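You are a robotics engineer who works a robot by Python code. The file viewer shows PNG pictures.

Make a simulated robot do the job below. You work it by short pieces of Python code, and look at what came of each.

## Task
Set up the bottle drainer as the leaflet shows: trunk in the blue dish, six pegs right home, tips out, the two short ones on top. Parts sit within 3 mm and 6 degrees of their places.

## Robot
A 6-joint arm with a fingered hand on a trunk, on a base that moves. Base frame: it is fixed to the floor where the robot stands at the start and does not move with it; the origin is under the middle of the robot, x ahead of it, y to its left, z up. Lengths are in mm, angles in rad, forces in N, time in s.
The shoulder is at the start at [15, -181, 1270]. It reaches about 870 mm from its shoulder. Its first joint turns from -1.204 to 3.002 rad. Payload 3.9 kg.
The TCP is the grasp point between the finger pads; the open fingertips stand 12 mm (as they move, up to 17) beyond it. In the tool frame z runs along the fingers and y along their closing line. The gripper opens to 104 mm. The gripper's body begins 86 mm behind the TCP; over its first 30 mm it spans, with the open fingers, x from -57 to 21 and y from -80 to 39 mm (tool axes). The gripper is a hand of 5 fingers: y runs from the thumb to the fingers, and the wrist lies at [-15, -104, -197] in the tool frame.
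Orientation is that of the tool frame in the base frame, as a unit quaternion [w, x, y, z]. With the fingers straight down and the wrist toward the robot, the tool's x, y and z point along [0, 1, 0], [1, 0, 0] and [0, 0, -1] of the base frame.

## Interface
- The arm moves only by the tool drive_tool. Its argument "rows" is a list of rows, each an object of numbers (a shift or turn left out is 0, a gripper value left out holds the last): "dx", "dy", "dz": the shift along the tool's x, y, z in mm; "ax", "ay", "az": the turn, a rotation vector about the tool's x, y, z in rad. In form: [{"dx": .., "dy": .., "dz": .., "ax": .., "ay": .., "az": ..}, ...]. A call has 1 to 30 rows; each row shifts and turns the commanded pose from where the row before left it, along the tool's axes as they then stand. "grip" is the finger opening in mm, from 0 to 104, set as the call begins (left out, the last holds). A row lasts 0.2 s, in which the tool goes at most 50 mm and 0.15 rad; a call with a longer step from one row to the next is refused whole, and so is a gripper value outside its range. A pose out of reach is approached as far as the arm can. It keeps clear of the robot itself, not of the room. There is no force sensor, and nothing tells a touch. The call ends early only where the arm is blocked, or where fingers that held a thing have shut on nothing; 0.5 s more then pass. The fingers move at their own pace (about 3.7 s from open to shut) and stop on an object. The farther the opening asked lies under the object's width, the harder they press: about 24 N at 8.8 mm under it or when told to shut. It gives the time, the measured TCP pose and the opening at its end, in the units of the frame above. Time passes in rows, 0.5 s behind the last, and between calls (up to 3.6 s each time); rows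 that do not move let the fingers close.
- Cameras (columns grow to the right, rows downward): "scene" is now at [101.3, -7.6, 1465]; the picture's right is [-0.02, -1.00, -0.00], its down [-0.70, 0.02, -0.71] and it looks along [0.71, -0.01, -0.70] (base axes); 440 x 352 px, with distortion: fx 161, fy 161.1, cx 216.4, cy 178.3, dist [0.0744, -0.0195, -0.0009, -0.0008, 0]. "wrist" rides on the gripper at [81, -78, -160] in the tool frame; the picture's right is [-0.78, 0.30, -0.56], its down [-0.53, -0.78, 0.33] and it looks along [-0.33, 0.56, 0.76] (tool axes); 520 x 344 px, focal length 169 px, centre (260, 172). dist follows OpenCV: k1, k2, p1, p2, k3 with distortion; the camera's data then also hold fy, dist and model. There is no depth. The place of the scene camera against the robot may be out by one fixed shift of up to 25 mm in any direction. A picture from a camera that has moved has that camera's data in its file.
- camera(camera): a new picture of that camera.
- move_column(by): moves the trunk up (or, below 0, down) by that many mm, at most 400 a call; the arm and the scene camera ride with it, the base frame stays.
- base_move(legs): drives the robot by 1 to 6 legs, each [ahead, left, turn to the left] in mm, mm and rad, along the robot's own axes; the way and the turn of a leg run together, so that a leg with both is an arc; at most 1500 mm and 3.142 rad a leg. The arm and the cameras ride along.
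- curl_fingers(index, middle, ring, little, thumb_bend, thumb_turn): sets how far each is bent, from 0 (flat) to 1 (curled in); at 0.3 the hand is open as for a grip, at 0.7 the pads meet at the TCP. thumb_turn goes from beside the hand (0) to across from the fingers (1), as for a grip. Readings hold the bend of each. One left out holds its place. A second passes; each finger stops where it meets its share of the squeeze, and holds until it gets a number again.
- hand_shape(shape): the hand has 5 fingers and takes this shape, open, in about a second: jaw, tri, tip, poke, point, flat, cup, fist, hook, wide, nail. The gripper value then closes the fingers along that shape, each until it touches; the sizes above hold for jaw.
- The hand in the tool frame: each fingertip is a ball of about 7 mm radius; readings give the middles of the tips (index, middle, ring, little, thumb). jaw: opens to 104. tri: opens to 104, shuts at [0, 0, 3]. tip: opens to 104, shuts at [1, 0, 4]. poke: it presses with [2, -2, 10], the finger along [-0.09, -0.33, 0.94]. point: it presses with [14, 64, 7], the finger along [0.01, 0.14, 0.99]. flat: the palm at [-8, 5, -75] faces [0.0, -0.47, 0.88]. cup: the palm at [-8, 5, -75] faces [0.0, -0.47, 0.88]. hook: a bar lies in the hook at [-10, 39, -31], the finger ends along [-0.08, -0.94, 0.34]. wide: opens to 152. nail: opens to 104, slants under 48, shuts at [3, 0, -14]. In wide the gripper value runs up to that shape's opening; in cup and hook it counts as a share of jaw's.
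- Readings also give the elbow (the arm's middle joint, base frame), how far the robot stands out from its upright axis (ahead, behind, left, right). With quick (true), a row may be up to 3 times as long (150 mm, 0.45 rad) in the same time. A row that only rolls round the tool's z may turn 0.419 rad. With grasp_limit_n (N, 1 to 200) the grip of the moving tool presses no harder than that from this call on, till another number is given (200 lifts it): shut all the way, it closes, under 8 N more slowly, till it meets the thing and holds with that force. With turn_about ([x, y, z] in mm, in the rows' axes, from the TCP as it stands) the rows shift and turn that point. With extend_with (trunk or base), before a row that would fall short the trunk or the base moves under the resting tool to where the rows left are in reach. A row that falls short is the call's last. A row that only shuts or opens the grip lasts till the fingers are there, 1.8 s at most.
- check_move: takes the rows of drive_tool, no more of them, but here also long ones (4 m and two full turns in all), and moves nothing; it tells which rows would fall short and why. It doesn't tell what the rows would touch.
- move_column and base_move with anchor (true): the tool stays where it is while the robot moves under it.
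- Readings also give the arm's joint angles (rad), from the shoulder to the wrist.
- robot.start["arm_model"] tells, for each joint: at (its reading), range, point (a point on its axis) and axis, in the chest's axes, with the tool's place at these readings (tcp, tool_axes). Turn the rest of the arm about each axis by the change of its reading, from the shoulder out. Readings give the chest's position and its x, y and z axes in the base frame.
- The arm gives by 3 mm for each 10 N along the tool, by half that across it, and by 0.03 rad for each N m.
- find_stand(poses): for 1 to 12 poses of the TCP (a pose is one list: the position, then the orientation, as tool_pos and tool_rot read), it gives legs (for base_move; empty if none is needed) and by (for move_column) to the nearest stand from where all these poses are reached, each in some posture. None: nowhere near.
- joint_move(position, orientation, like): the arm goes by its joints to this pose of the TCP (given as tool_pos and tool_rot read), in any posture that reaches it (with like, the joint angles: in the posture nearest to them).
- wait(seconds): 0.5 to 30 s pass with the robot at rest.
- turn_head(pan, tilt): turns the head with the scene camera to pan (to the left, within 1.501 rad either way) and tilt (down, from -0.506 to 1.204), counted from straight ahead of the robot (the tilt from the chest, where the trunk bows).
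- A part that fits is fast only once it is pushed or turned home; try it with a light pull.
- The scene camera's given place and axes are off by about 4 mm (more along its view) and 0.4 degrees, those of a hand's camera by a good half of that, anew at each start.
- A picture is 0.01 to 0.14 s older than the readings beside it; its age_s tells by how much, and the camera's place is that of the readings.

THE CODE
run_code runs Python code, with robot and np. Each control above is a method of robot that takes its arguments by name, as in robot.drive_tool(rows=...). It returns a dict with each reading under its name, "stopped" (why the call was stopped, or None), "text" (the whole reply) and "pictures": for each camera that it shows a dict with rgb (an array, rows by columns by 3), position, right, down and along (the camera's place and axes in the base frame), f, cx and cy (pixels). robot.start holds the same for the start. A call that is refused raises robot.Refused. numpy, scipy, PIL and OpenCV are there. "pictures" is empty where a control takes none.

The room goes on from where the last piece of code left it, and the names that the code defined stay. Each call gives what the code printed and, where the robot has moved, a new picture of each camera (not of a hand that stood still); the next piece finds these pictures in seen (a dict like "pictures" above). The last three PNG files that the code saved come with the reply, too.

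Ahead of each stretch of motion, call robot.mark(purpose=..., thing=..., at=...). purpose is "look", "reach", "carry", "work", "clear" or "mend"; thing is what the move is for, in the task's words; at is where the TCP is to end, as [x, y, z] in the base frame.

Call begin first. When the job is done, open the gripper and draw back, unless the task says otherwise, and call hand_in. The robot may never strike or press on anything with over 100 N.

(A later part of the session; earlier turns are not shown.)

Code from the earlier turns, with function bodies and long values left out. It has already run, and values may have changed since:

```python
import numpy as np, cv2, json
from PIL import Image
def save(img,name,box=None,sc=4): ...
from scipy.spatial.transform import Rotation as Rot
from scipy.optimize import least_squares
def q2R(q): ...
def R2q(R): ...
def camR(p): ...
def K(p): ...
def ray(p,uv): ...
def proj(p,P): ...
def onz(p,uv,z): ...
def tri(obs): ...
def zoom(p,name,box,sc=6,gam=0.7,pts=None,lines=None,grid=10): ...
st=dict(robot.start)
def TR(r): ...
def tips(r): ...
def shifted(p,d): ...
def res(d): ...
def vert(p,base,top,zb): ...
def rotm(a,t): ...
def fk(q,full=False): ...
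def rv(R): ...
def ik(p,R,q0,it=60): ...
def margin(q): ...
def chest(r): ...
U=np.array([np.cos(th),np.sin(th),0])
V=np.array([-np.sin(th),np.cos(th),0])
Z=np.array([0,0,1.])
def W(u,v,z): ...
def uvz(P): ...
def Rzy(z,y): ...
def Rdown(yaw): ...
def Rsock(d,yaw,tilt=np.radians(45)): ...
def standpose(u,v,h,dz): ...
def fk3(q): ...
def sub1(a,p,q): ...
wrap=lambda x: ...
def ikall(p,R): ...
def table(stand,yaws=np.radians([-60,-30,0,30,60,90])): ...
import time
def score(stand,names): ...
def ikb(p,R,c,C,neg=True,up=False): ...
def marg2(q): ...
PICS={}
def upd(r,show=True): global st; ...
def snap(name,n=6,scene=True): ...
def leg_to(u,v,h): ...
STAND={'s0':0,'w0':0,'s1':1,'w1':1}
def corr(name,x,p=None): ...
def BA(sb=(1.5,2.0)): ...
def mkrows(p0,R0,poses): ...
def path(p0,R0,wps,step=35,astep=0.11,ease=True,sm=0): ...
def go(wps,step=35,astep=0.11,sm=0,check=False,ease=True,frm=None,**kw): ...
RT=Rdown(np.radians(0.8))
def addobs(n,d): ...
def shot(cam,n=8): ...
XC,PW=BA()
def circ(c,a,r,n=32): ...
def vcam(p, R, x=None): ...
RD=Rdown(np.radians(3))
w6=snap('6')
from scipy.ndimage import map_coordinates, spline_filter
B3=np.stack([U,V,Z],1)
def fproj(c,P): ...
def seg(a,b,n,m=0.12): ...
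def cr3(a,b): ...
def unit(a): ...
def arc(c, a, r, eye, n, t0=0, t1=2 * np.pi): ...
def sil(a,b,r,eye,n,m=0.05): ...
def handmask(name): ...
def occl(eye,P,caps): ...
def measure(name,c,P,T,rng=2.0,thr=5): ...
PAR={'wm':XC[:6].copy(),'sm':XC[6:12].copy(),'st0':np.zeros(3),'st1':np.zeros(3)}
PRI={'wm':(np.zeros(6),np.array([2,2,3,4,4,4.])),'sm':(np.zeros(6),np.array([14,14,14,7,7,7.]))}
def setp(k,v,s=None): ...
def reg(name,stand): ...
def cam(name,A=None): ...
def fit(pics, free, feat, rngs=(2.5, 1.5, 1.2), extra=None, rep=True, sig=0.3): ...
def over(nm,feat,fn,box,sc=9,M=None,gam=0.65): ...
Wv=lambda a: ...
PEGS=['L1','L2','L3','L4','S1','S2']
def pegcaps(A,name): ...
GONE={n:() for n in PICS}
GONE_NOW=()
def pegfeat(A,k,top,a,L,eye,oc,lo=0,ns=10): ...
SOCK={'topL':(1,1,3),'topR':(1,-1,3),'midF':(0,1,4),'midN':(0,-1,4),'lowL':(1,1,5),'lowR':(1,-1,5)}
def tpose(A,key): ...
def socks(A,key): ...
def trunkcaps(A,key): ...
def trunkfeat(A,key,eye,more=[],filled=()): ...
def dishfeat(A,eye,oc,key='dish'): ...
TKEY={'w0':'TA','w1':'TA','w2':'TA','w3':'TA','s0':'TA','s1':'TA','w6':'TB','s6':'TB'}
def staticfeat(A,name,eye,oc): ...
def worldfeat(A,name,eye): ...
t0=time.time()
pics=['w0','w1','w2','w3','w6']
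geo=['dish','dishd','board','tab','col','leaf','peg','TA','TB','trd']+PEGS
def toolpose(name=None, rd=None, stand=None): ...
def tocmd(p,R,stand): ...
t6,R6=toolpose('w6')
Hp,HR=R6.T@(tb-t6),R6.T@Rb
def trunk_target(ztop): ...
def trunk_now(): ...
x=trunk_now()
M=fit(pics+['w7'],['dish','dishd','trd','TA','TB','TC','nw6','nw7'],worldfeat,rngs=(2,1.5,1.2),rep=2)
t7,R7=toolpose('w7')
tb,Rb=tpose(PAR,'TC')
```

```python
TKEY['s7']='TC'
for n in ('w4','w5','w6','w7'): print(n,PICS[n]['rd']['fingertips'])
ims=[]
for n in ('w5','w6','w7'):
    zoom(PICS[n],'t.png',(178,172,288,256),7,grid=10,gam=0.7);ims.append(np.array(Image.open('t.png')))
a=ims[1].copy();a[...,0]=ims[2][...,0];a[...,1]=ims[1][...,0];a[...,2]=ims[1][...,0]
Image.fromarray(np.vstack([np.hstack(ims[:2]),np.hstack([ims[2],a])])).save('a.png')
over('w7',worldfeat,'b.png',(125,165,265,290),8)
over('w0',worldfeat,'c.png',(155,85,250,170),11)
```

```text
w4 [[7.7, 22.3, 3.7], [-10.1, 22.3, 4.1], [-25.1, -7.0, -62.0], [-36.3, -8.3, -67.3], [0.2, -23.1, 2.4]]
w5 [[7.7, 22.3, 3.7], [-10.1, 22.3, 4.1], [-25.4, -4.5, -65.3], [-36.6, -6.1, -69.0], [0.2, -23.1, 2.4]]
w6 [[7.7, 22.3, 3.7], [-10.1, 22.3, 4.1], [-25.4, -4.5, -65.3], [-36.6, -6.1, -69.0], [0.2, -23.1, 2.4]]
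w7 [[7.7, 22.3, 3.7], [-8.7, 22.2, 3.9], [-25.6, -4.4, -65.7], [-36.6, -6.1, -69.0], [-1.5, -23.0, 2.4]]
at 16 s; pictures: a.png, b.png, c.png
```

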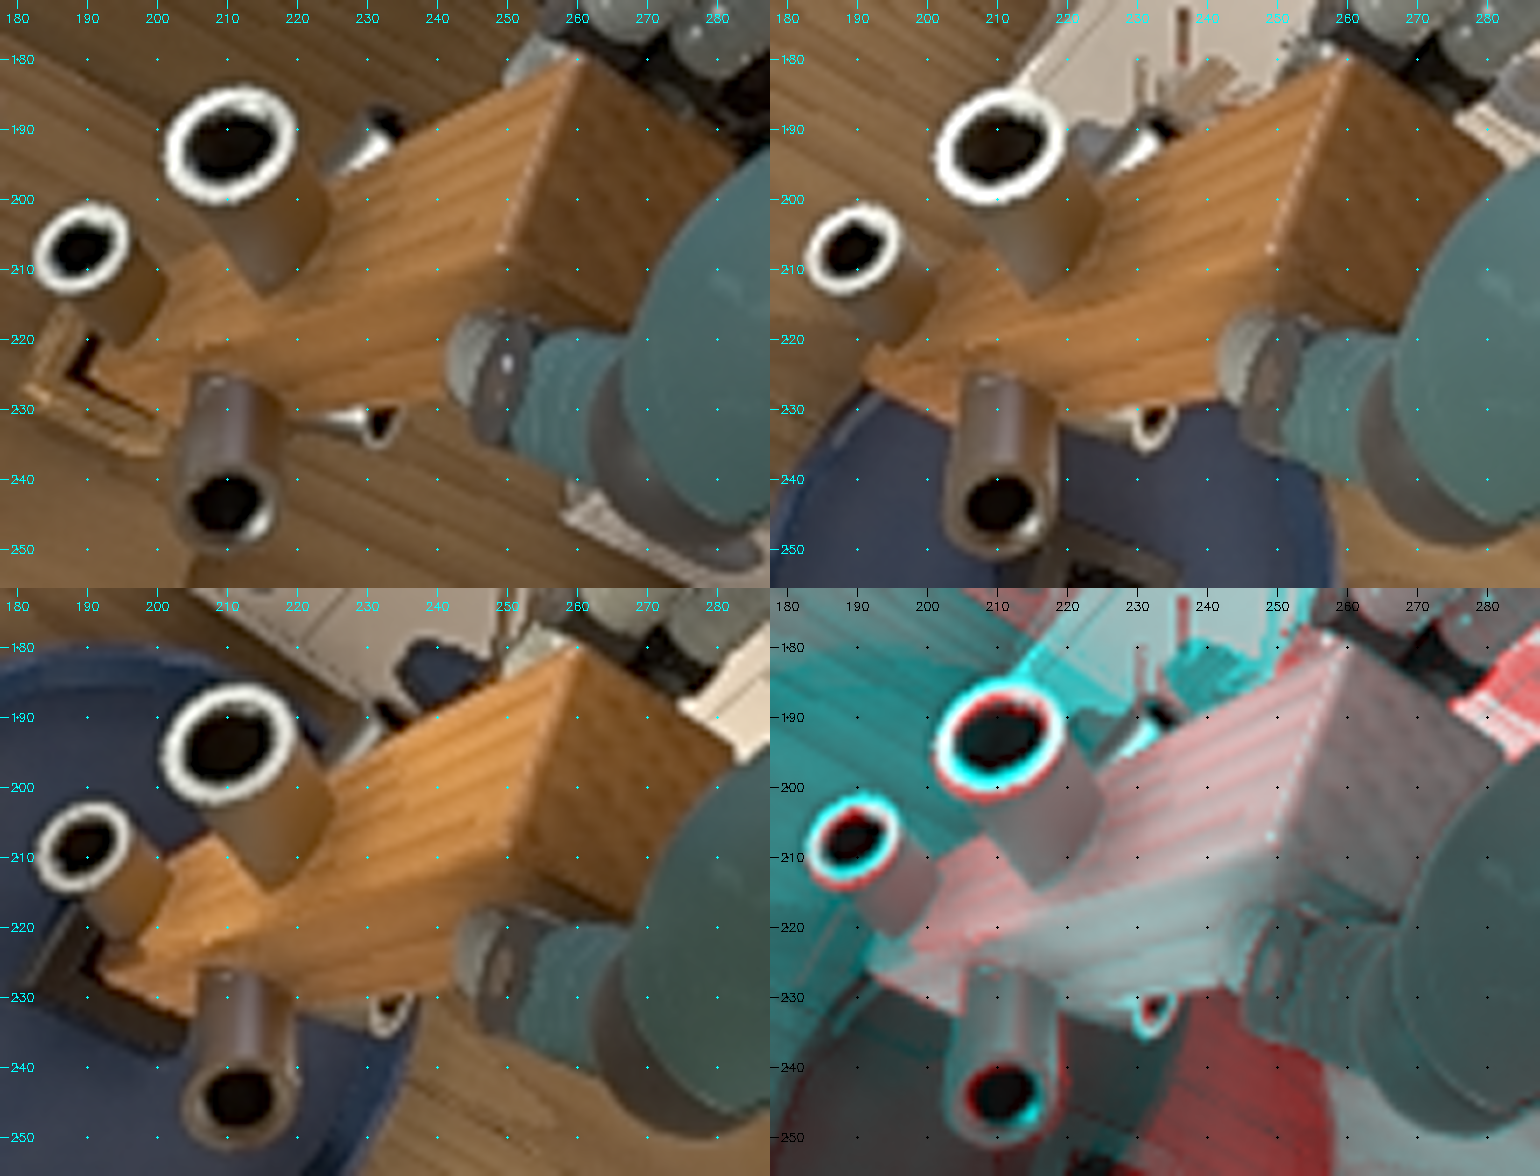

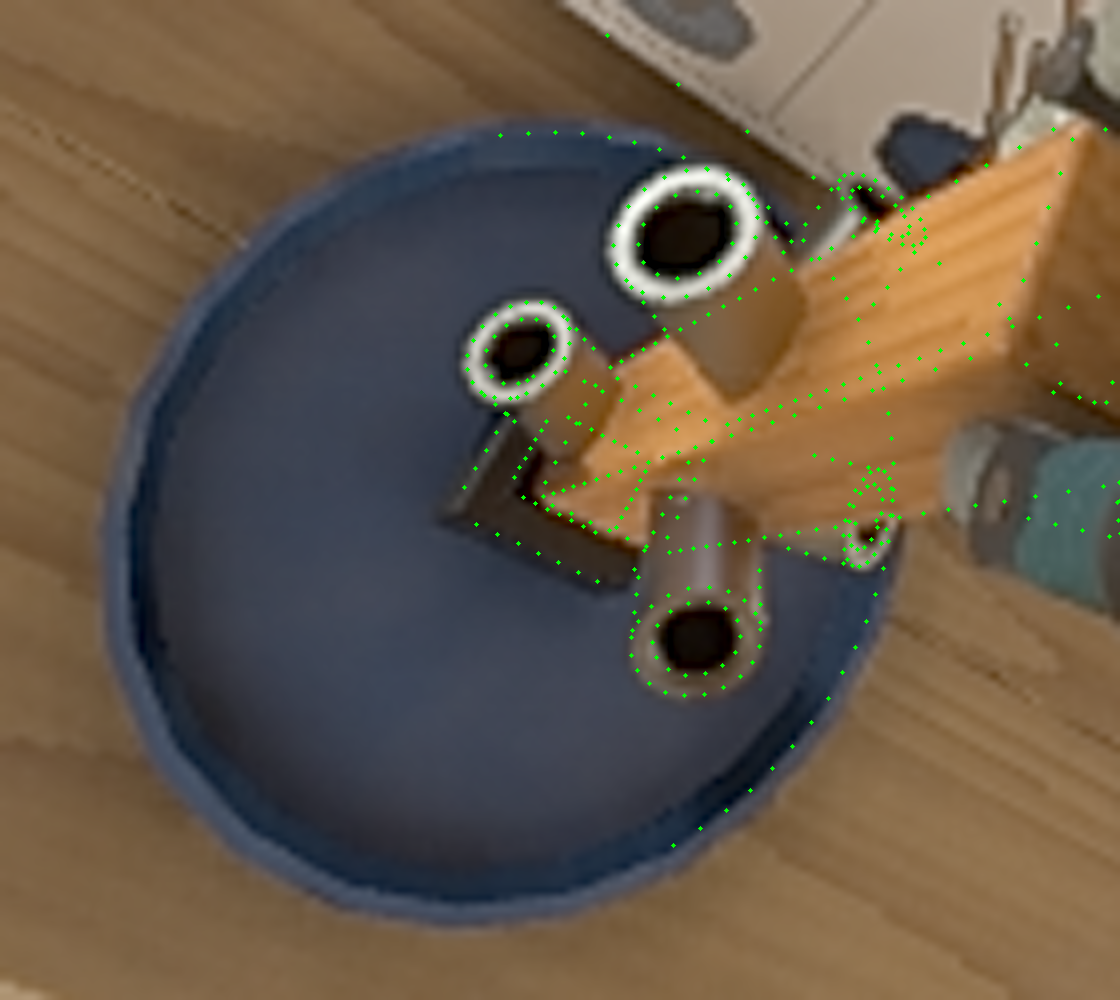

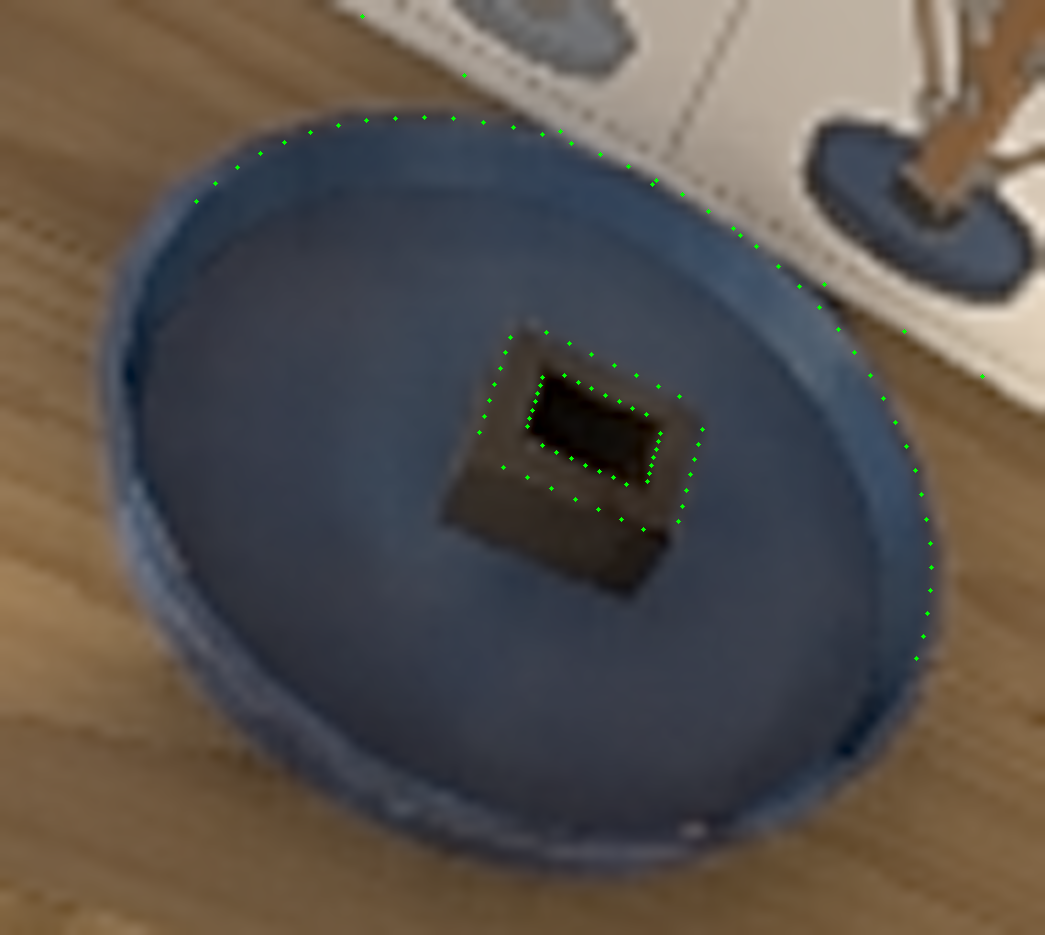

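```python
def dishfeat(A,eye,oc,key='dish'):
    c=Wv(A[key][:3]);R=B3@rotm(Z,np.radians(A[key][3]));bu,bv,hu,hv,ch,rr,rz=A['dishd'];F=[];hid=[(eye,eye+1,1e4)]
    for lab,a,b,z in(('boss',bu,bv,0),('hole',hu,hv,-ch)):
        C=[c+R@np.array([sx*a,sy*b,z]) for sx,sy in((1,1),(1,-1),(-1,-1),(-1,1))]
        for i in range(4): F.append((lab,)+seg(C[i],C[(i+1)%4],7,0.15)+(oc,))
    F.append(('rim',)+arc(c+Z*rz,Z,rr,eye,30,np.pi/2,1.5*np.pi)+(oc,))
    F.append(('rim',)+arc(c+Z*rz,Z,rr,eye,30,-np.pi/2,.5*np.pi)+(oc if np.linalg.norm((eye-Wv(PAR[key][:3]))[:2])<125 else hid,))
    return F
# rim from colour: blue vs. not blue
def rimpts(nm):
    c=cam(nm);ctr=Wv(PAR['dish'][:3])-Z*15;f=PICS[nm]['f32'];b=(f[...,2]-f[...,0]);out=[]
    for t in np.arange(0,2*np.pi,0.08):
        d=np.array([np.cos(t),np.sin(t),0])
        if d@(c['position']-ctr)>110: continue
        P=ctr+np.outer(np.linspace(98,120,45),d);x=fproj(c,P)
        if x.min()<3 or x[:,1].max()>340: continue
        xi=np.round(x).astype(int)
        if handmask(nm)[xi[:,1],xi[:,0]].any() or occl(c['position'],P,list(trunkcaps(PAR,TKEY[nm]).values())).any(): continue
        v=map_coordinates(b,[x[:,1],x[:,0]],order=1);lo,hi=v[-6:].mean(),v[:10].mean()
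        if hi<4 or lo>-10 or f[xi[-1,1],xi[-1,0]].min()>90: continue
        i=np.argmax(v<(lo+hi)/2);out.append(x[i])
    return np.array(out)
RP={n:rimpts(n) for n in ['w0','w1','w2','w3','w6','w7']};print({k:len(v) for k,v in RP.items()})
def f(x):
    r=[]
    for n,pts in RP.items():
        c=cam(n)
        for uv in pts: r.append(np.linalg.norm(uvz(onz(c,uv,x[2]))[:2]-x[:2])-x[3])
    return r
o=least_squares(f,[624,-436,820,108],loss='soft_l1');print(o.x,np.std(o.fun))
PAR['dishd'][5:]=o.x[3],o.x[2]-PAR['dish'][2]
pics=['w0','w1','w2','w3','w6','w7']
M=fit(pics,geo+['TC','wm','st0']+['n'+p for p in pics],worldfeat,rngs=(1.2,1.2,1.0))
t7,R7=toolpose('w7');tb,Rb=tpose(PAR,'TC');print(R7.T@(tb-t7),rv(R7.T@Rb@Rzy(-Z,[1,0,0])));print('tip',uvz(tb-Rb[:,2]*258)-PAR['dish'][:3])
over('w7',worldfeat,'a.png',(160,175,285,265),11,M)
```

```text
{'w0': 38, 'w1': 22, 'w2': 24, 'w3': 19, 'w6': 31, 'w7': 54}
[ 623.453 -436.361  818.452  109.135] 0.6207894038631062
w0:195/0.23 w1:528/0.22 w2:560/0.20 w3:503/0.22 w6:425/0.19 w7:339/0.18
dish [ 624.5  -436.93  833.25    4.1 ] +- [1.46 1.38 1.77 0.43]
dishd [ 22.63  25.5   11.75  15.74  -0.33 109.68 -18.22] +- [0.17 0.16 0.09 0.12 0.26 0.25 0.42]
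board [ 582.54 -179.1   794.84    0.56  239.26  366.91] +- [7.07 7.08 1.76 0.08 7.07 7.08]
tab [ 779.82  972.99  256.98    0.72 -860.  ] +- [ 1.93  1.74  1.69  0.08 51.45]
col [630.64  39.78 814.68  75.03   7.62] +- [1.49 1.44 1.73 0.13 0.05]
leaf [ 762.35 -320.72  783.91  941.46 -329.88 1033.01  765.88 -748.69] +- [1.5  1.4  1.92 2.04 1.41 1.9  1.59 1.7 ]
peg [  6.91   8.22 132.06  92.02  20.34   4.     6.57] +- [0.03 0.05 0.44 0.44 0.32 2.   0.23]
TA [ 731.95 -119.02 1053.24   -1.89   -4.58    7.82] +- [1.43 1.38 1.7  1.1  1.5  1.65]
TB [ 657.19 -338.34 1117.99    5.42  -14.28   36.21] +- [1.44 1.38 1.76 1.52 1.77 2.06]
trd [ 17.2  226.74  45.24  61.4  116.43 172.78  39.02  11.14   7.75   0.48] +- [0.05 0.61 0.08 0.32 0.35 0.43 0.33 0.03 0.05 0.11]
L1 [683.79 157.23   0.49  -0.39] +- [1.52 1.49 0.92 0.93]
L2 [750.15 115.71   1.35  -6.15] +- [1.49 1.46 7.18 9.88]
L3 [751.23  41.05  12.34   9.79] +- [1.47 1.43 4.84 5.17]
L4 [751.94 -34.06  10.94   6.21] +- [1.46 1.4  3.5  3.18]
S1 [805.91  88.57   0.41  -0.32] +- [1.5  1.46 0.96 0.97]
S2 [670.54  58.28   0.21   0.24] +- [1.49 1.44 0.93 0.96]
TC [ 623.75 -435.92 1100.33  -10.73   -5.59   92.72] +- [1.43 1.37 1.72 1.56 1.87 2.08]
wm [-0.91 -0.08 -2.09  2.68  1.03 -0.18] +- [1.4  1.37 1.76 1.01 1.02 0.99]
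st0 [ 0.81 -1.19 -0.63] +- [0.77 0.91 1.18]
[ -0.299  -4.183 -24.382] [-0.011 -0.009 -0.019]
tip [ 0.818 -1.691  9.098]
at 16 s; pictures: a.png
```

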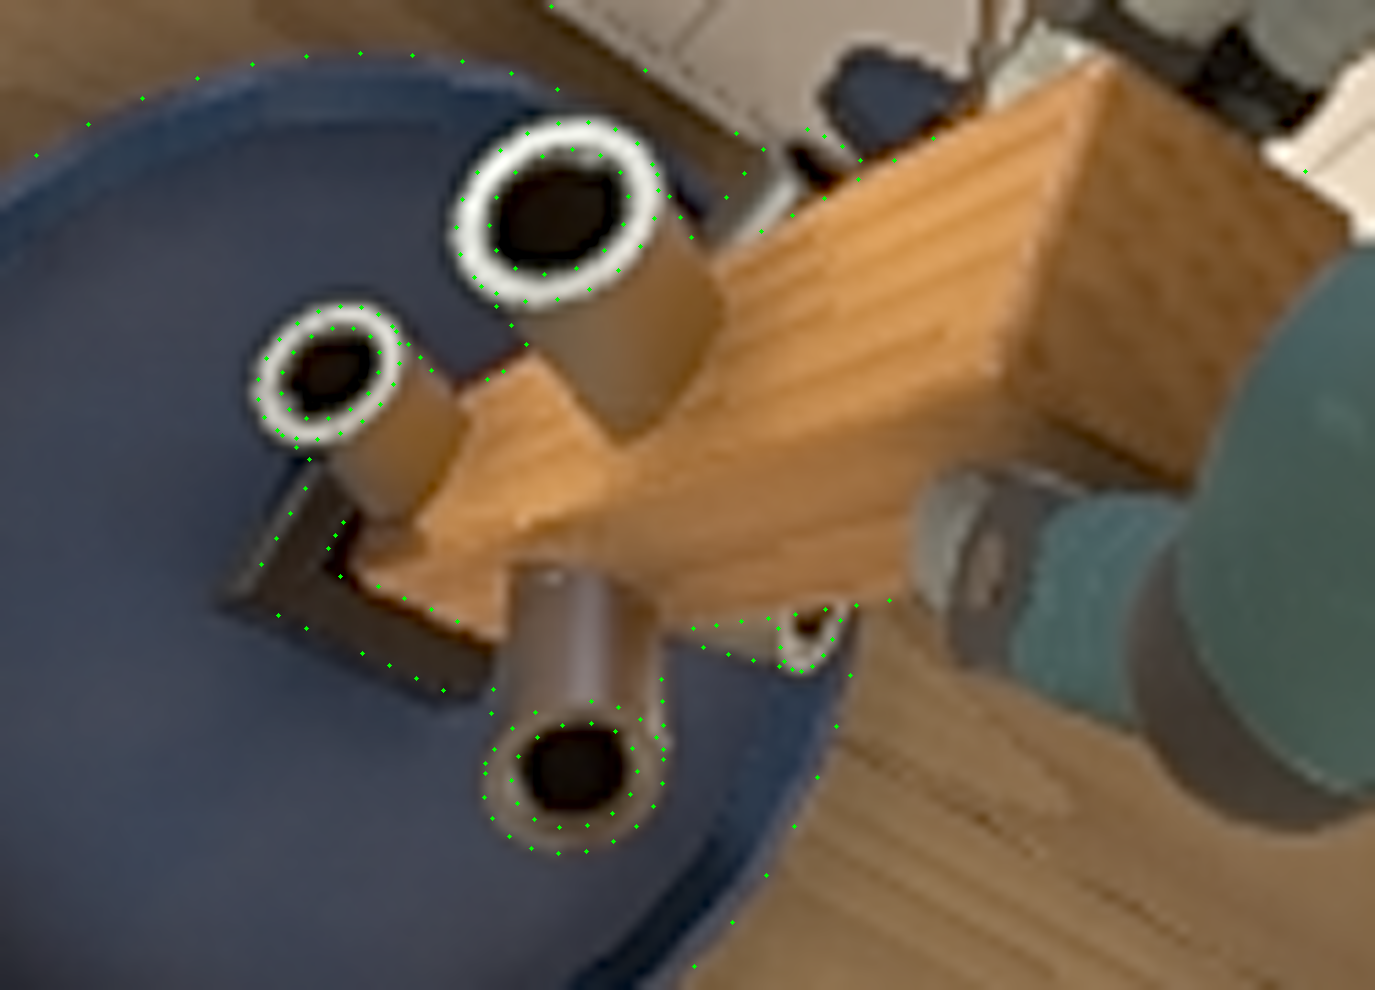

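```python
Hp,HR=R7.T@(tb-t7),R7.T@Rb;PAR['dish'][3]=3.85
def trunk_look(nm,stand=1):
    x=trunk_now();snap(nm);n='w'+nm;reg(n,stand);reg('s'+nm,stand);key='T'+nm;setp(key,x,[2,2,3,15,15,25]);TKEY[n]=TKEY['s'+nm]=key;GONE[n]=()
    M=fit([n],[key,'n'+n],worldfeat,rngs=(2,1.2,1.0),rep=2)
    t,R=toolpose(n);tb,Rb=tpose(PAR,key);print('in hand',R.T@(tb-t),rv(R.T@Rb@Rzy(-Z,[1,0,0])),st['fingertips']);print('tip',uvz(tb-Rb[:,2]*258)-PAR['dish'][:3])
    over(n,worldfeat,'a.png',(160,165,285,265),10,M);return R.T@(tb-t),R.T@Rb
go([trunk_target(1094.5)],step=4)
h8=trunk_look('8')
```

```text
t 17.0 stop None tcp uvz [ 627.869 -437.561 1069.4  ] gap 27.7 q [0.691, 0.887, 0.0, 1.187, 0.88, -1.374, -0.248] base [24.1, 110.4, 0.305]
  rows 3 err uvz [-0.5 -1.3 -0.7] rot [0.003 0.003 0.002]
tip-hole [-1.19 -0.67  2.58] top [ 624.1 -438.3 1093.8] rot [0.003 0.003 0.002]
w8:290/0.22
T8 [ 623.32 -438.27 1095.8     5.08   -0.72   63.46] +- [0.38 0.29 0.62 1.73 2.05 2.43]
nw8 [-0.71 -0.65  0.28 -3.02  1.16 -0.79] +- [0.18 0.17 0.16 0.43 0.58 0.31]
in hand [  0.209  -4.148 -26.059] [-0.017 -0.004 -0.014] [[7.7, 22.3, 3.7], [-8.7, 22.2, 3.9], [-25.6, -4.4, -65.7], [-36.6, -6.1, -69.0], [-1.5, -23.0, 2.4]]
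tip [-1.039 -0.026  4.549]
at 17 s; pictures: scene, wrist, a.png
```

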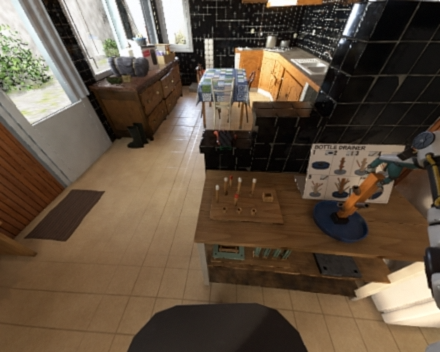

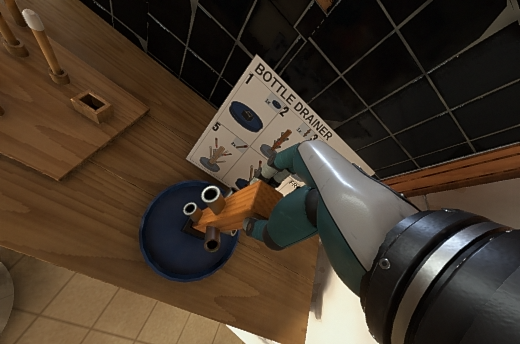

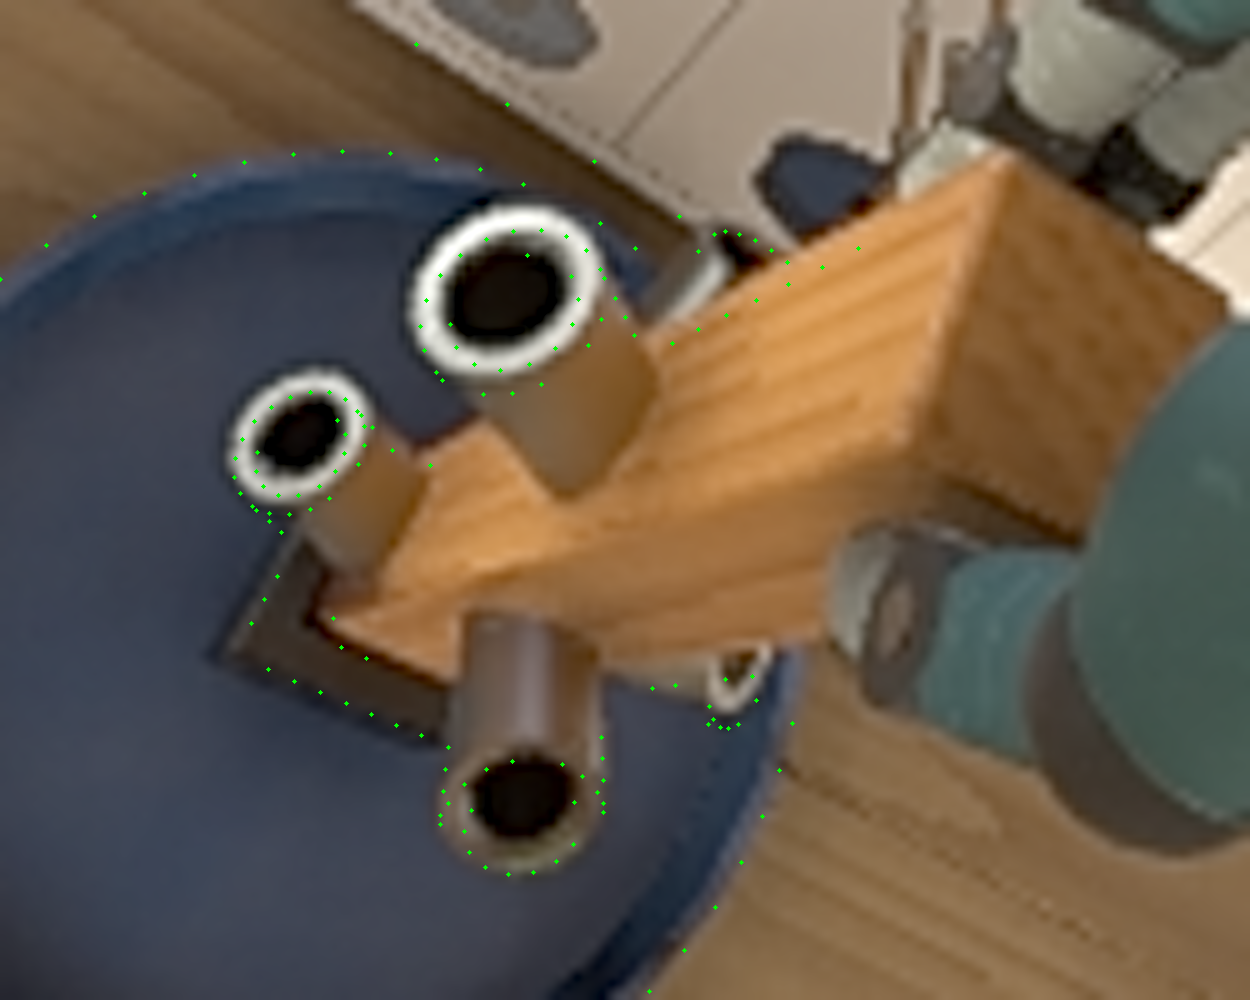

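```python
def cmp(n1,n2,fn,box,sc=8):
    ims=[]
    for n in (n1,n2):
        zoom(PICS[n],'t.png',box,sc,grid=10,gam=0.7);ims.append(np.array(Image.open('t.png')))
    a=ims[0].copy();a[...,0]=ims[1].mean(2);a[...,1]=a[...,2]=ims[0].mean(2);Image.fromarray(a).save(fn)
cmp('w7','w8','b.png',(170,130,340,265),8)
def gradscore(nm,F,c):
    p=PICS[nm]
    if 'gx' not in p:
        f=cv2.GaussianBlur(p['f32'].astype(np.float32),(0,0),0.6);p['gx']=cv2.Scharr(f,-1,1,0)/32;p['gy']=cv2.Scharr(f,-1,0,1)/32
    P,T=F;x=fproj(c,P);t=fproj(c,P+T*.5)-x;t/=np.linalg.norm(t,axis=1,keepdims=True)+1e-9
    mx,my=x[:,:1].astype(np.float32),x[:,1:].astype(np.float32)
    g=np.linalg.norm(cv2.remap(p['gx'],mx,my,cv2.INTER_LINEAR)[:,0]*-t[:,1:]+cv2.remap(p['gy'],mx,my,cv2.INTER_LINEAR)[:,0]*t[:,:1],axis=1)
    return np.sqrt(g).mean()
def coarse(nm,key,feat,sd,n=1500,seed=0):
    rg=np.random.default_rng(seed);c=cam(nm);F=feat(PAR,nm,c['position']);vis=~np.concatenate([occl(c['position'],f[1],f[3]) for f in F])
    xi=np.clip(np.round(fproj(c,np.vstack([f[1] for f in F]))).astype(int),0,[c['rgb'].shape[1]-1,c['rgb'].shape[0]-1]);vis&=handmask(nm)[xi[:,1],xi[:,0]]==0
    def sc(x):
        A=dict(PAR);A[key]=x;F=feat(A,nm,c['position']);return gradscore(nm,(np.vstack([f[1] for f in F])[vis],np.vstack([f[2] for f in F])[vis]),c)
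    mu=PAR[key].copy();cov=np.diag(np.array(sd,float)**2+1e-9)
    for it in range(6):
        X=rg.multivariate_normal(mu,cov,n//(3 if it==0 else 8));s_=np.array([sc(x) for x in X]);E=X[np.argsort(-s_)[:16]];mu=E[:8].mean(0);cov=np.cov(E.T)+0.03*cov
    PAR[key]=mu;return sc(mu)
tfeat=lambda A,nm,eye:trunkfeat(A,TKEY[nm],eye)
print(coarse('w8','T8',tfeat,[2,2,1,10,10,20],1200),PAR['T8'])
PRI['T8']=(PAR['T8'].copy(),np.array([3,3,3,20,20,30.]))
M=fit(['w8'],['T8','nw8'],worldfeat,rngs=(1.2,1.0),rep=2)
t,R=toolpose('w8');tb,Rb=tpose(PAR,'T8');print('in hand',R.T@(tb-t),rv(R.T@Rb@Rzy(-Z,[1,0,0])));print('tip',uvz(tb-Rb[:,2]*258)-PAR['dish'][:3])
over('w8',worldfeat,'a.png',(160,165,285,265),10,M)
```

```text
7.128765589279958 [ 625.234 -436.067 1096.022    1.76    -4.944   70.103]
w8:331/0.21
T8 [ 625.84 -436.24 1094.91    2.33   -2.74   72.32] +- [0.3  0.24 0.48 1.21 1.36 1.72]
nw8 [-0.71 -0.62  0.27 -3.05  1.14 -0.81] +- [0.18 0.17 0.16 0.43 0.58 0.31]
in hand [  2.067  -1.524 -25.199] [-0.019 -0.007 -0.023]
tip [2.022 1.31  3.656]
at 17 s; pictures: t.png, b.png, a.png
```

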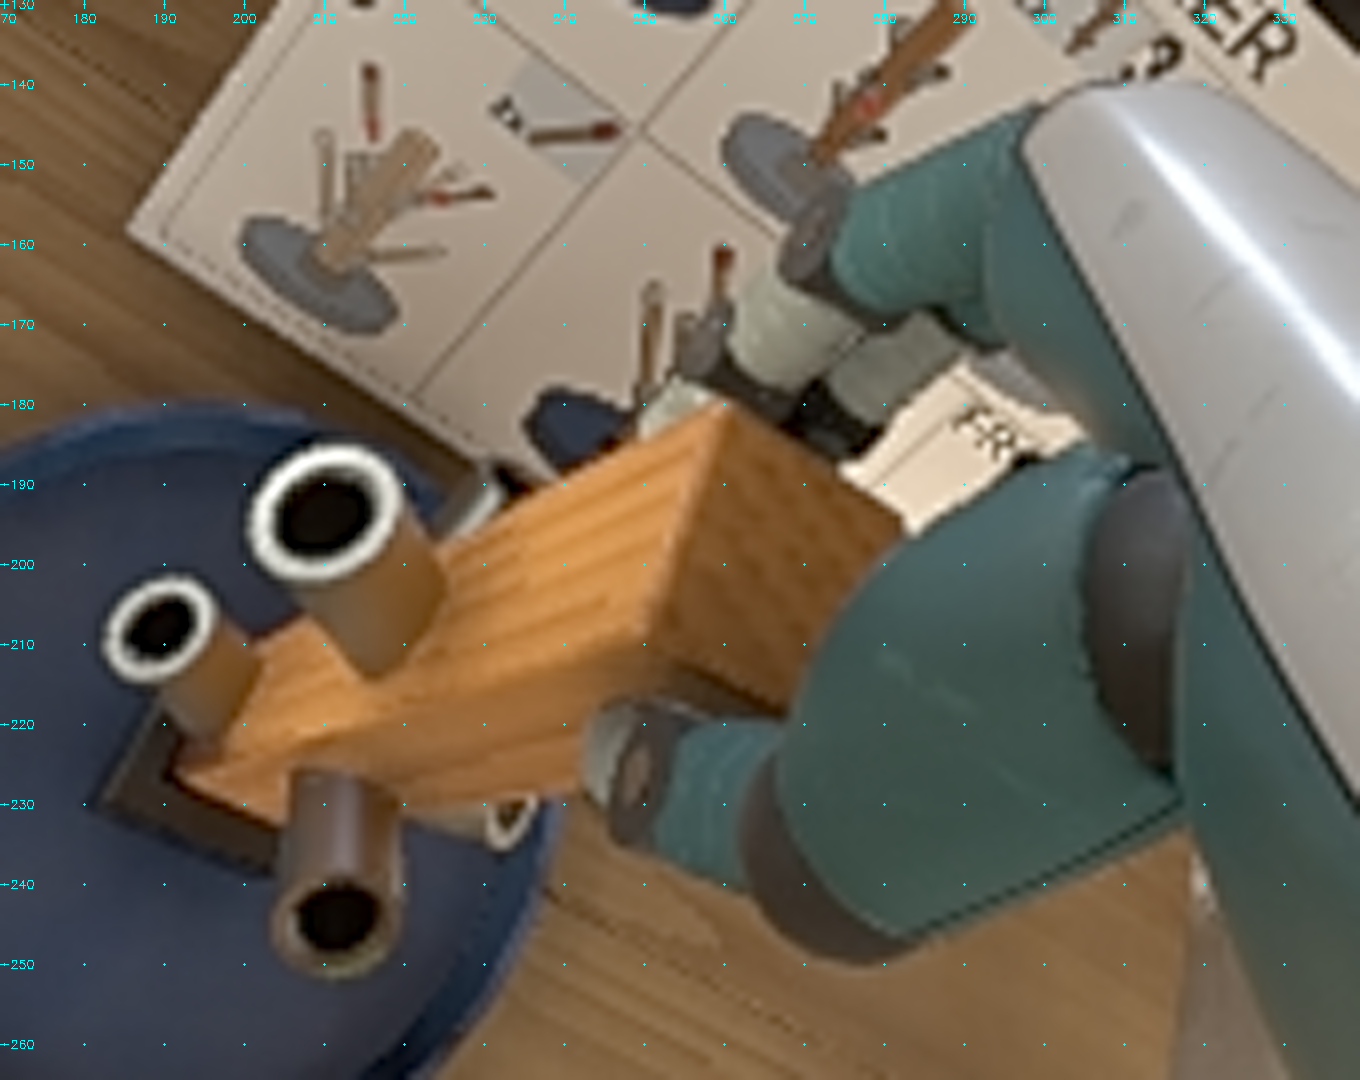

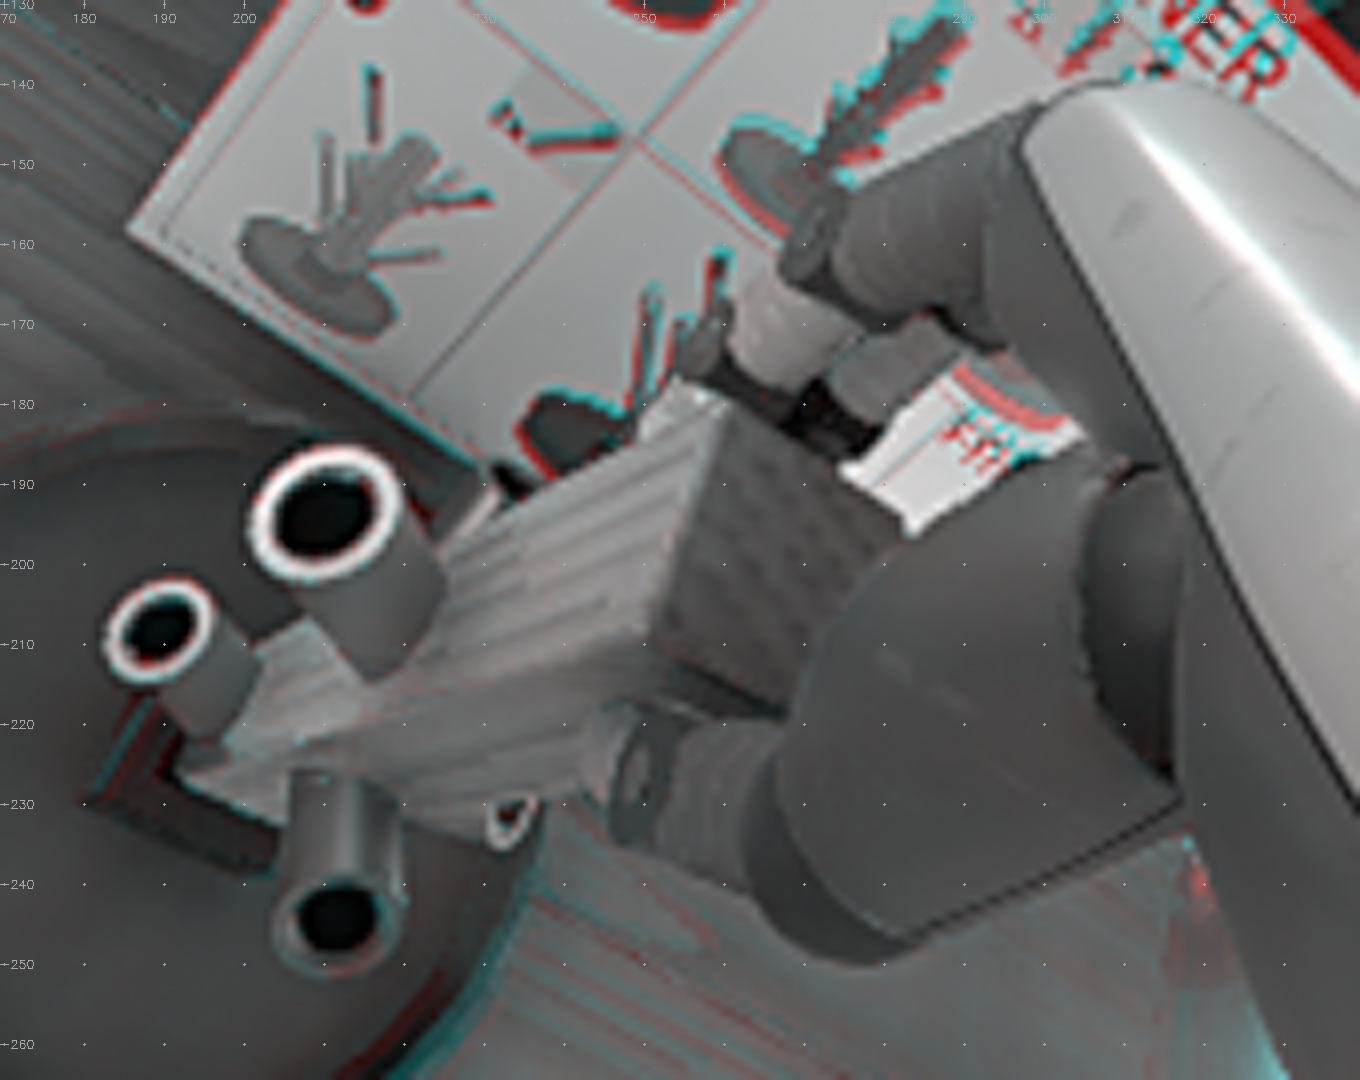

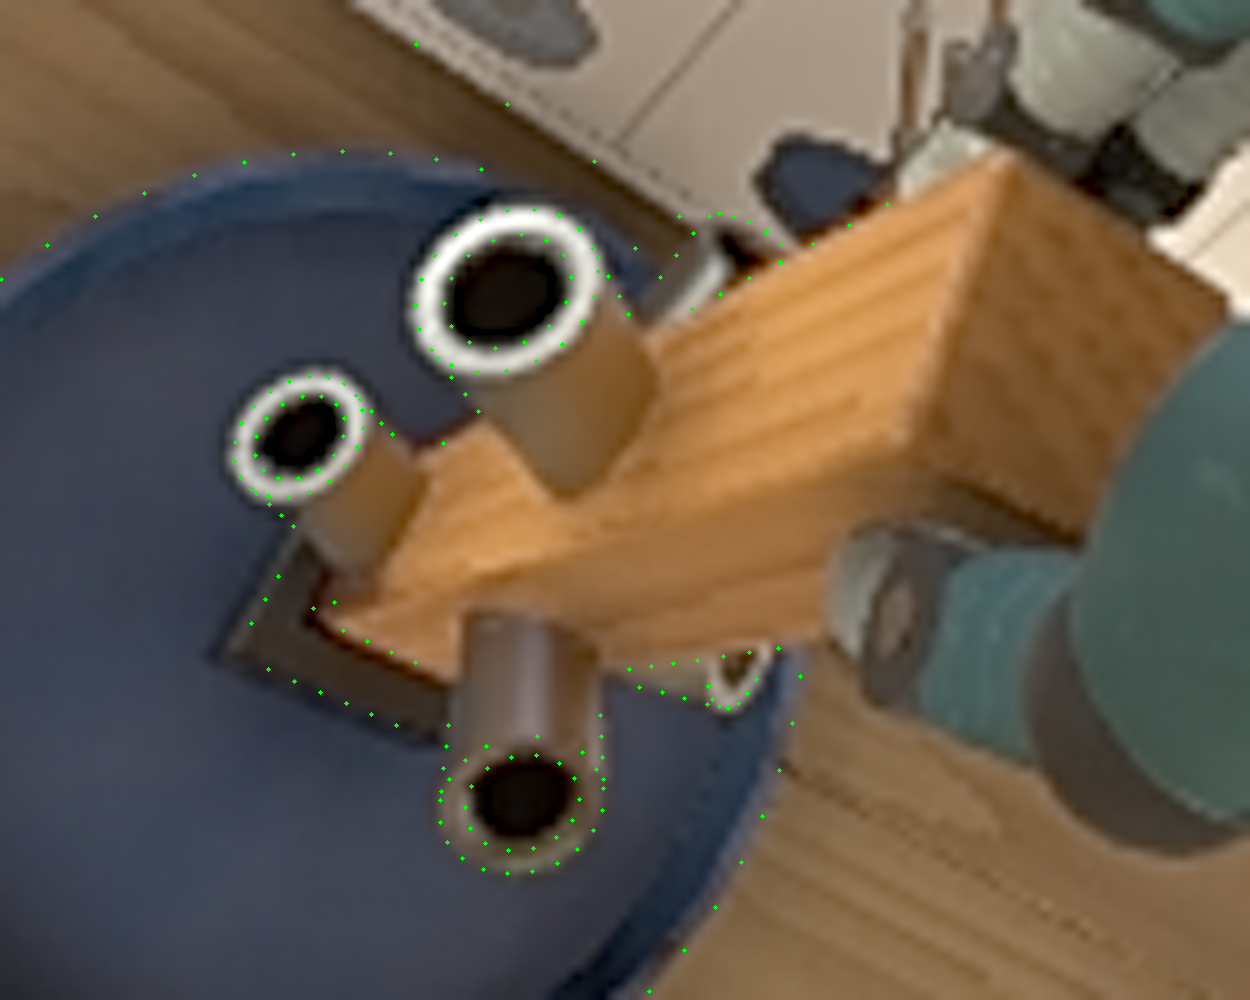

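```python
import os
def cmp(n1,n2,fn,box,sc=8):
    ims=[]
    for n in (n1,n2):
        zoom(PICS[n],fn,box,sc,grid=10,gam=0.7);ims.append(np.array(Image.open(fn)))
    a=ims[0].copy();a[...,0]=ims[1].mean(2);a[...,1]=a[...,2]=ims[0].mean(2);Image.fromarray(a).save(fn)
t,R=TR(PICS['w0']['rd']);Rc0=R.T@camR(PICS['w0'])
for n,p in PICS.items():
    if n[0]=='w':
        t,R=TR(p['rd']);print(n,R.T@(p['position']-t),rv(R.T@camR(p)@Rc0.T)*1e3,PAR.get('n'+n),p['rd']['tool_rot'])
print(seen['wrist']['position'],PICS['w8']['position'])
for i in range(3): 
    p=robot.camera(camera='wrist')['pictures']['wrist'];print(p['position'].tolist(),p['along'].tolist(),p['age_s'])
for n,p in PICS.items():
    if n[0]=='w':
        c,C=chest(p['rd']);t,R=fk(np.array(p['rd']['joint angles']));t=c+C@t;R=C@R;print(n,'fk',R.T@(p['position']-t),rv(R.T@camR(p)@Rc0.T)*1e3)
```

```text
w0 [  81.052  -77.1   -159.571] [0. 0. 0.] [ 0.032 -0.048  0.017  0.731  1.278 -0.099] [-0.001, 0.707, 0.707, 0.001]
w1 [  80.891  -76.634 -160.729] [1.318 1.327 4.469] [-0.313 -0.581 -0.383 -0.324  1.375  0.523] [0.0, 0.589, 0.808, 0.001]
w2 [  80.605  -77.231 -159.839] [0.538 0.864 1.921] [-0.075  0.137 -0.25  -0.143 -0.278 -0.019] [0.0, 0.628, 0.778, 0.002]
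w3 [  80.796  -77.679 -159.708] [1.054 2.175 2.309] [ 0.634  0.074  0.481 -0.772 -1.858 -0.103] [0.002, 0.625, 0.781, -0.002]
w4 [  80.743  -77.896 -159.608] [0.068 2.648 1.635] [0. 0. 0. 0. 0. 0.] [0.002, 0.625, 0.781, -0.002]
w5 [  80.127  -77.594 -159.921] [-1.725  2.634  1.198] [0. 0. 0. 0. 0. 0.] [-0.001, 0.628, 0.778, -0.003]
w6 [  79.721  -79.013 -159.44 ] [-0.366  2.234  0.465] [-0.238 -0.123  0.216  0.84  -1.015 -0.954] [-0.004, 0.615, 0.788, 0.001]
w7 [  79.092  -78.472 -159.794] [2.573 2.318 3.146] [-0.044  0.517 -0.077 -0.133  0.099  0.744] [-0.001, 0.604, 0.797, -0.003]
w8 [  81.051  -77.073 -160.179] [-3.639  3.011 -1.028] [-0.711 -0.618  0.269 -3.046  1.138 -0.805] [-0.009, 0.613, 0.79, -0.002]
[ 610.4 -245.5 1231.6] [ 610.4 -245.5 1231.6]
[610.4, -245.5, 1231.6] [0.6113, -0.1755, -0.7717] 0.121
[610.4, -245.5, 1231.6] [0.6113, -0.1755, -0.7717] 0.121
[610.4, -245.5, 1231.6] [0.6113, -0.1755, -0.7717] 0.121
w0 fk [  76.357  -78.053 -157.563] [-0.368  5.937  0.088]
w1 fk [  76.3    -77.867 -157.223] [-0.187  5.783  3.132]
w2 fk [  75.404  -77.397 -157.117] [-0.137  4.571  1.845]
w3 fk [  75.435  -78.18  -157.518] [2.674 6.052 2.869]
w4 fk [  75.504  -78.334 -157.405] [1.512 4.832 3.145]
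w5 fk [  75.456  -76.74  -158.327] [0.355 5.796 3.214]
w6 fk [  76.417  -76.709 -156.609] [1.86  6.339 1.632]
w7 fk [  74.091  -77.496 -156.886] [1.711 6.584 3.963]
w8 fk [  74.908  -76.188 -157.595] [-1.211  9.33   1.757]
at 17 s; pictures: none, as the robot has not moved
```

```python
ws=[p for n,p in PICS.items() if n[0]=='w']
CP=np.mean([TR(p['rd'])[1].T@(p['position']-TR(p['rd'])[0]) for p in ws],0);CR=Rot.from_matrix([TR(p['rd'])[1].T@camR(p) for p in ws]).mean().as_matrix();print(CP,CR.T)
def ortho(R):
    u,_,vt=np.linalg.svd(R);return u@vt
def toolpose(name,A=None):
    A=PAR if A is None else A
    c=cam(name,A);Rg=camR(c)@cv2.Rodrigues(-A['wm'][3:]*1e-3)[0];pg=c['position']-Rg@A['wm'][:3];R=ortho(Rg@CR.T);return pg-R@CP,R
NS=np.array([.6,.6,.6,1.8,1.8,1.8])
for k in PRI:
    if k[:2] in('nw','ns'): PRI[k]=(np.zeros(6),NS)
def reg(name,stand):
    STAND[name]=stand
    if 'n'+name not in PAR: setp('n'+name,np.zeros(6),NS)
    if 'st%d'%stand not in PRI: setp('st%d'%stand,np.zeros(3),[1.5,1.5,2])
wn=shot('wrist',6);print('fresh diff',np.abs(wn['f32']-PICS['w8']['f32']).mean(),cv2.phaseCorrelate(wn['f32'][:170,:260,1],PICS['w8']['f32'][:170,:260,1]))
pics=['w0','w1','w2','w3','w6','w7','w8']
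for k in ('TC','T8'): PRI[k]=(PAR[k].copy(),np.array([5,5,5,30,30,40.]))
def inhand(A,n,k):
    t,R=toolpose(n,A);tb,Rb=tpose(A,k);return np.r_[R.T@(tb-t),rv(R.T@Rb@Rzy(-Z,[1,0,0]))*1e3]
def ex(A):
    a,b,c=inhand(A,'w6','TB'),inhand(A,'w7','TC'),inhand(A,'w8','T8')
    return np.r_[(b-c)/[.2,.2,.2,2,2,2],(a[2]-b[2])/0.3,(b[1]+0.4+0.7)/0.8]
M=fit(pics,geo+['TC','T8','wm','st0']+['n'+p for p in pics],worldfeat,rngs=(1.2,1.2,1.0),extra=ex,rep=2)
for n,k in(('w6','TB'),('w7','TC'),('w8','T8')):
    tb,Rb=tpose(PAR,k);print(n,inhand(PAR,n,k),'tip',uvz(tb-Rb[:,2]*258)-PAR['dish'][:3])
over('w8',worldfeat,'a.png',(175,195,225,255),20,M)
```

```text
[  80.453  -77.632 -159.865] [[-0.776  0.297 -0.556]
 [-0.535 -0.777  0.333]
 [-0.333  0.556  0.762]]
fresh diff 1.5464985837805605 ((-0.001190337494705318, -0.0015636237804130815), 0.9974150086353615)
w0:194/0.23 w1:530/0.22 w2:558/0.20 w3:500/0.20 w6:424/0.17 w7:334/0.15 w8:331/0.15
dish [ 626.37 -437.11  833.58    4.36] +- [0.87 1.51 1.87 0.42]
dishd [ 22.76  25.45  11.73  15.72  -0.3  109.62 -18.35] +- [0.16 0.16 0.09 0.12 0.26 0.28 0.41]
board [ 583.27 -179.56  795.1     0.61  239.98  366.44] +- [7.05 7.08 1.86 0.1  7.05 7.08]
tab [ 780.65  973.81  255.98    0.76 -860.  ] +- [ 2.05  1.52  1.92  0.1  51.45]
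col [632.12  39.03 814.76  74.99   7.62] +- [0.93 1.53 1.83 0.17 0.05]
leaf [ 763.94 -320.57  784.21  942.64 -330.48 1033.07  767.93 -748.23] +- [0.96 1.51 2.01 1.65 1.55 1.93 1.26 1.95]
peg [  6.91   8.23 132.11  91.94  20.43   4.     6.51] +- [0.03 0.05 0.46 0.44 0.3  2.   0.23]
TA [ 733.51 -119.65 1052.96   -1.91   -2.97    7.01] +- [0.81 1.47 1.77 1.13 1.56 1.99]
TB [ 658.81 -338.92 1117.58    5.89  -13.58   37.27] +- [0.8  1.48 1.79 1.54 1.78 2.32]
trd [ 17.17 225.84  45.22  61.35 116.44 171.93  39.46  11.15   8.14  -0.07] +- [0.05 0.68 0.1  0.32 0.38 0.48 0.29 0.03 0.04 0.09]
L1 [685.07 156.38   0.35  -0.42] +- [1.01 1.61 0.93 0.93]
L2 [751.38 114.93   0.36  -6.88] +- [0.99 1.59 7.18 9.91]
L3 [752.5   40.34  11.19   9.48] +- [0.93 1.53 4.55 5.06]
L4 [753.23 -34.66   9.27   6.69] +- [0.88 1.5  3.1  3.19]
S1 [807.29  88.     0.26  -0.25] +- [1.02 1.58 0.96 0.97]
S2 [671.95  57.55   0.07   0.31] +- [0.93 1.54 0.93 0.96]
TC [ 625.55 -436.14 1099.74  -10.44   -4.42   94.26] +- [0.81 1.49 1.79 1.48 1.78 2.16]
T8 [ 627.31 -436.78 1094.33    2.64   -2.27   73.69] +- [0.81 1.49 1.79 1.45 1.76 2.15]
wm [-0.15 -0.51 -0.99  3.3   1.37 -0.39] +- [1.44 1.13 1.58 1.28 1.16 1.36]
st0 [ 1.32 -0.78 -0.14] +- [0.93 1.   1.34]
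nw0 [ 0.21 -0.12  0.12  1.6   1.98 -0.39] +- [0.57 0.57 0.5  1.13 1.14 1.39]
nw1 [-0.28 -0.98 -0.61  0.68  0.87  0.84] +- [0.37 0.36 0.32 0.82 0.9  0.86]
nw2 [ 0.04  0.23 -0.24  0.16 -0.2   0.45] +- [0.38 0.39 0.33 0.85 0.91 0.76]
nw3 [ 0.72  0.16  0.61 -0.51 -2.01  0.28] +- [0.37 0.38 0.32 0.81 0.86 0.75]
nw6 [-0.16  0.04  0.16  1.29 -1.61 -0.66] +- [0.32 0.33 0.29 0.86 0.93 0.76]
nw7 [ 0.11  1.05 -0.19 -0.16 -0.3   0.71] +- [0.38 0.38 0.34 0.89 1.   0.8 ]
nw8 [-0.77 -0.45  0.2  -2.57  0.34 -0.91] +- [0.38 0.38 0.33 0.88 0.99 0.8 ]
w6 [  0.599  -1.306 -24.243 -14.856  -3.132   7.781] tip [35.911 99.781 26.033]
w7 [  0.307  -1.372 -24.217 -12.392  -8.812 -22.007] tip [ 0.443 -1.664  8.18 ]
w8 [  0.338  -1.298 -24.214 -13.739  -8.042 -21.811] tip [1.497 1.029 2.755]
at 17 s; pictures: a.png
```

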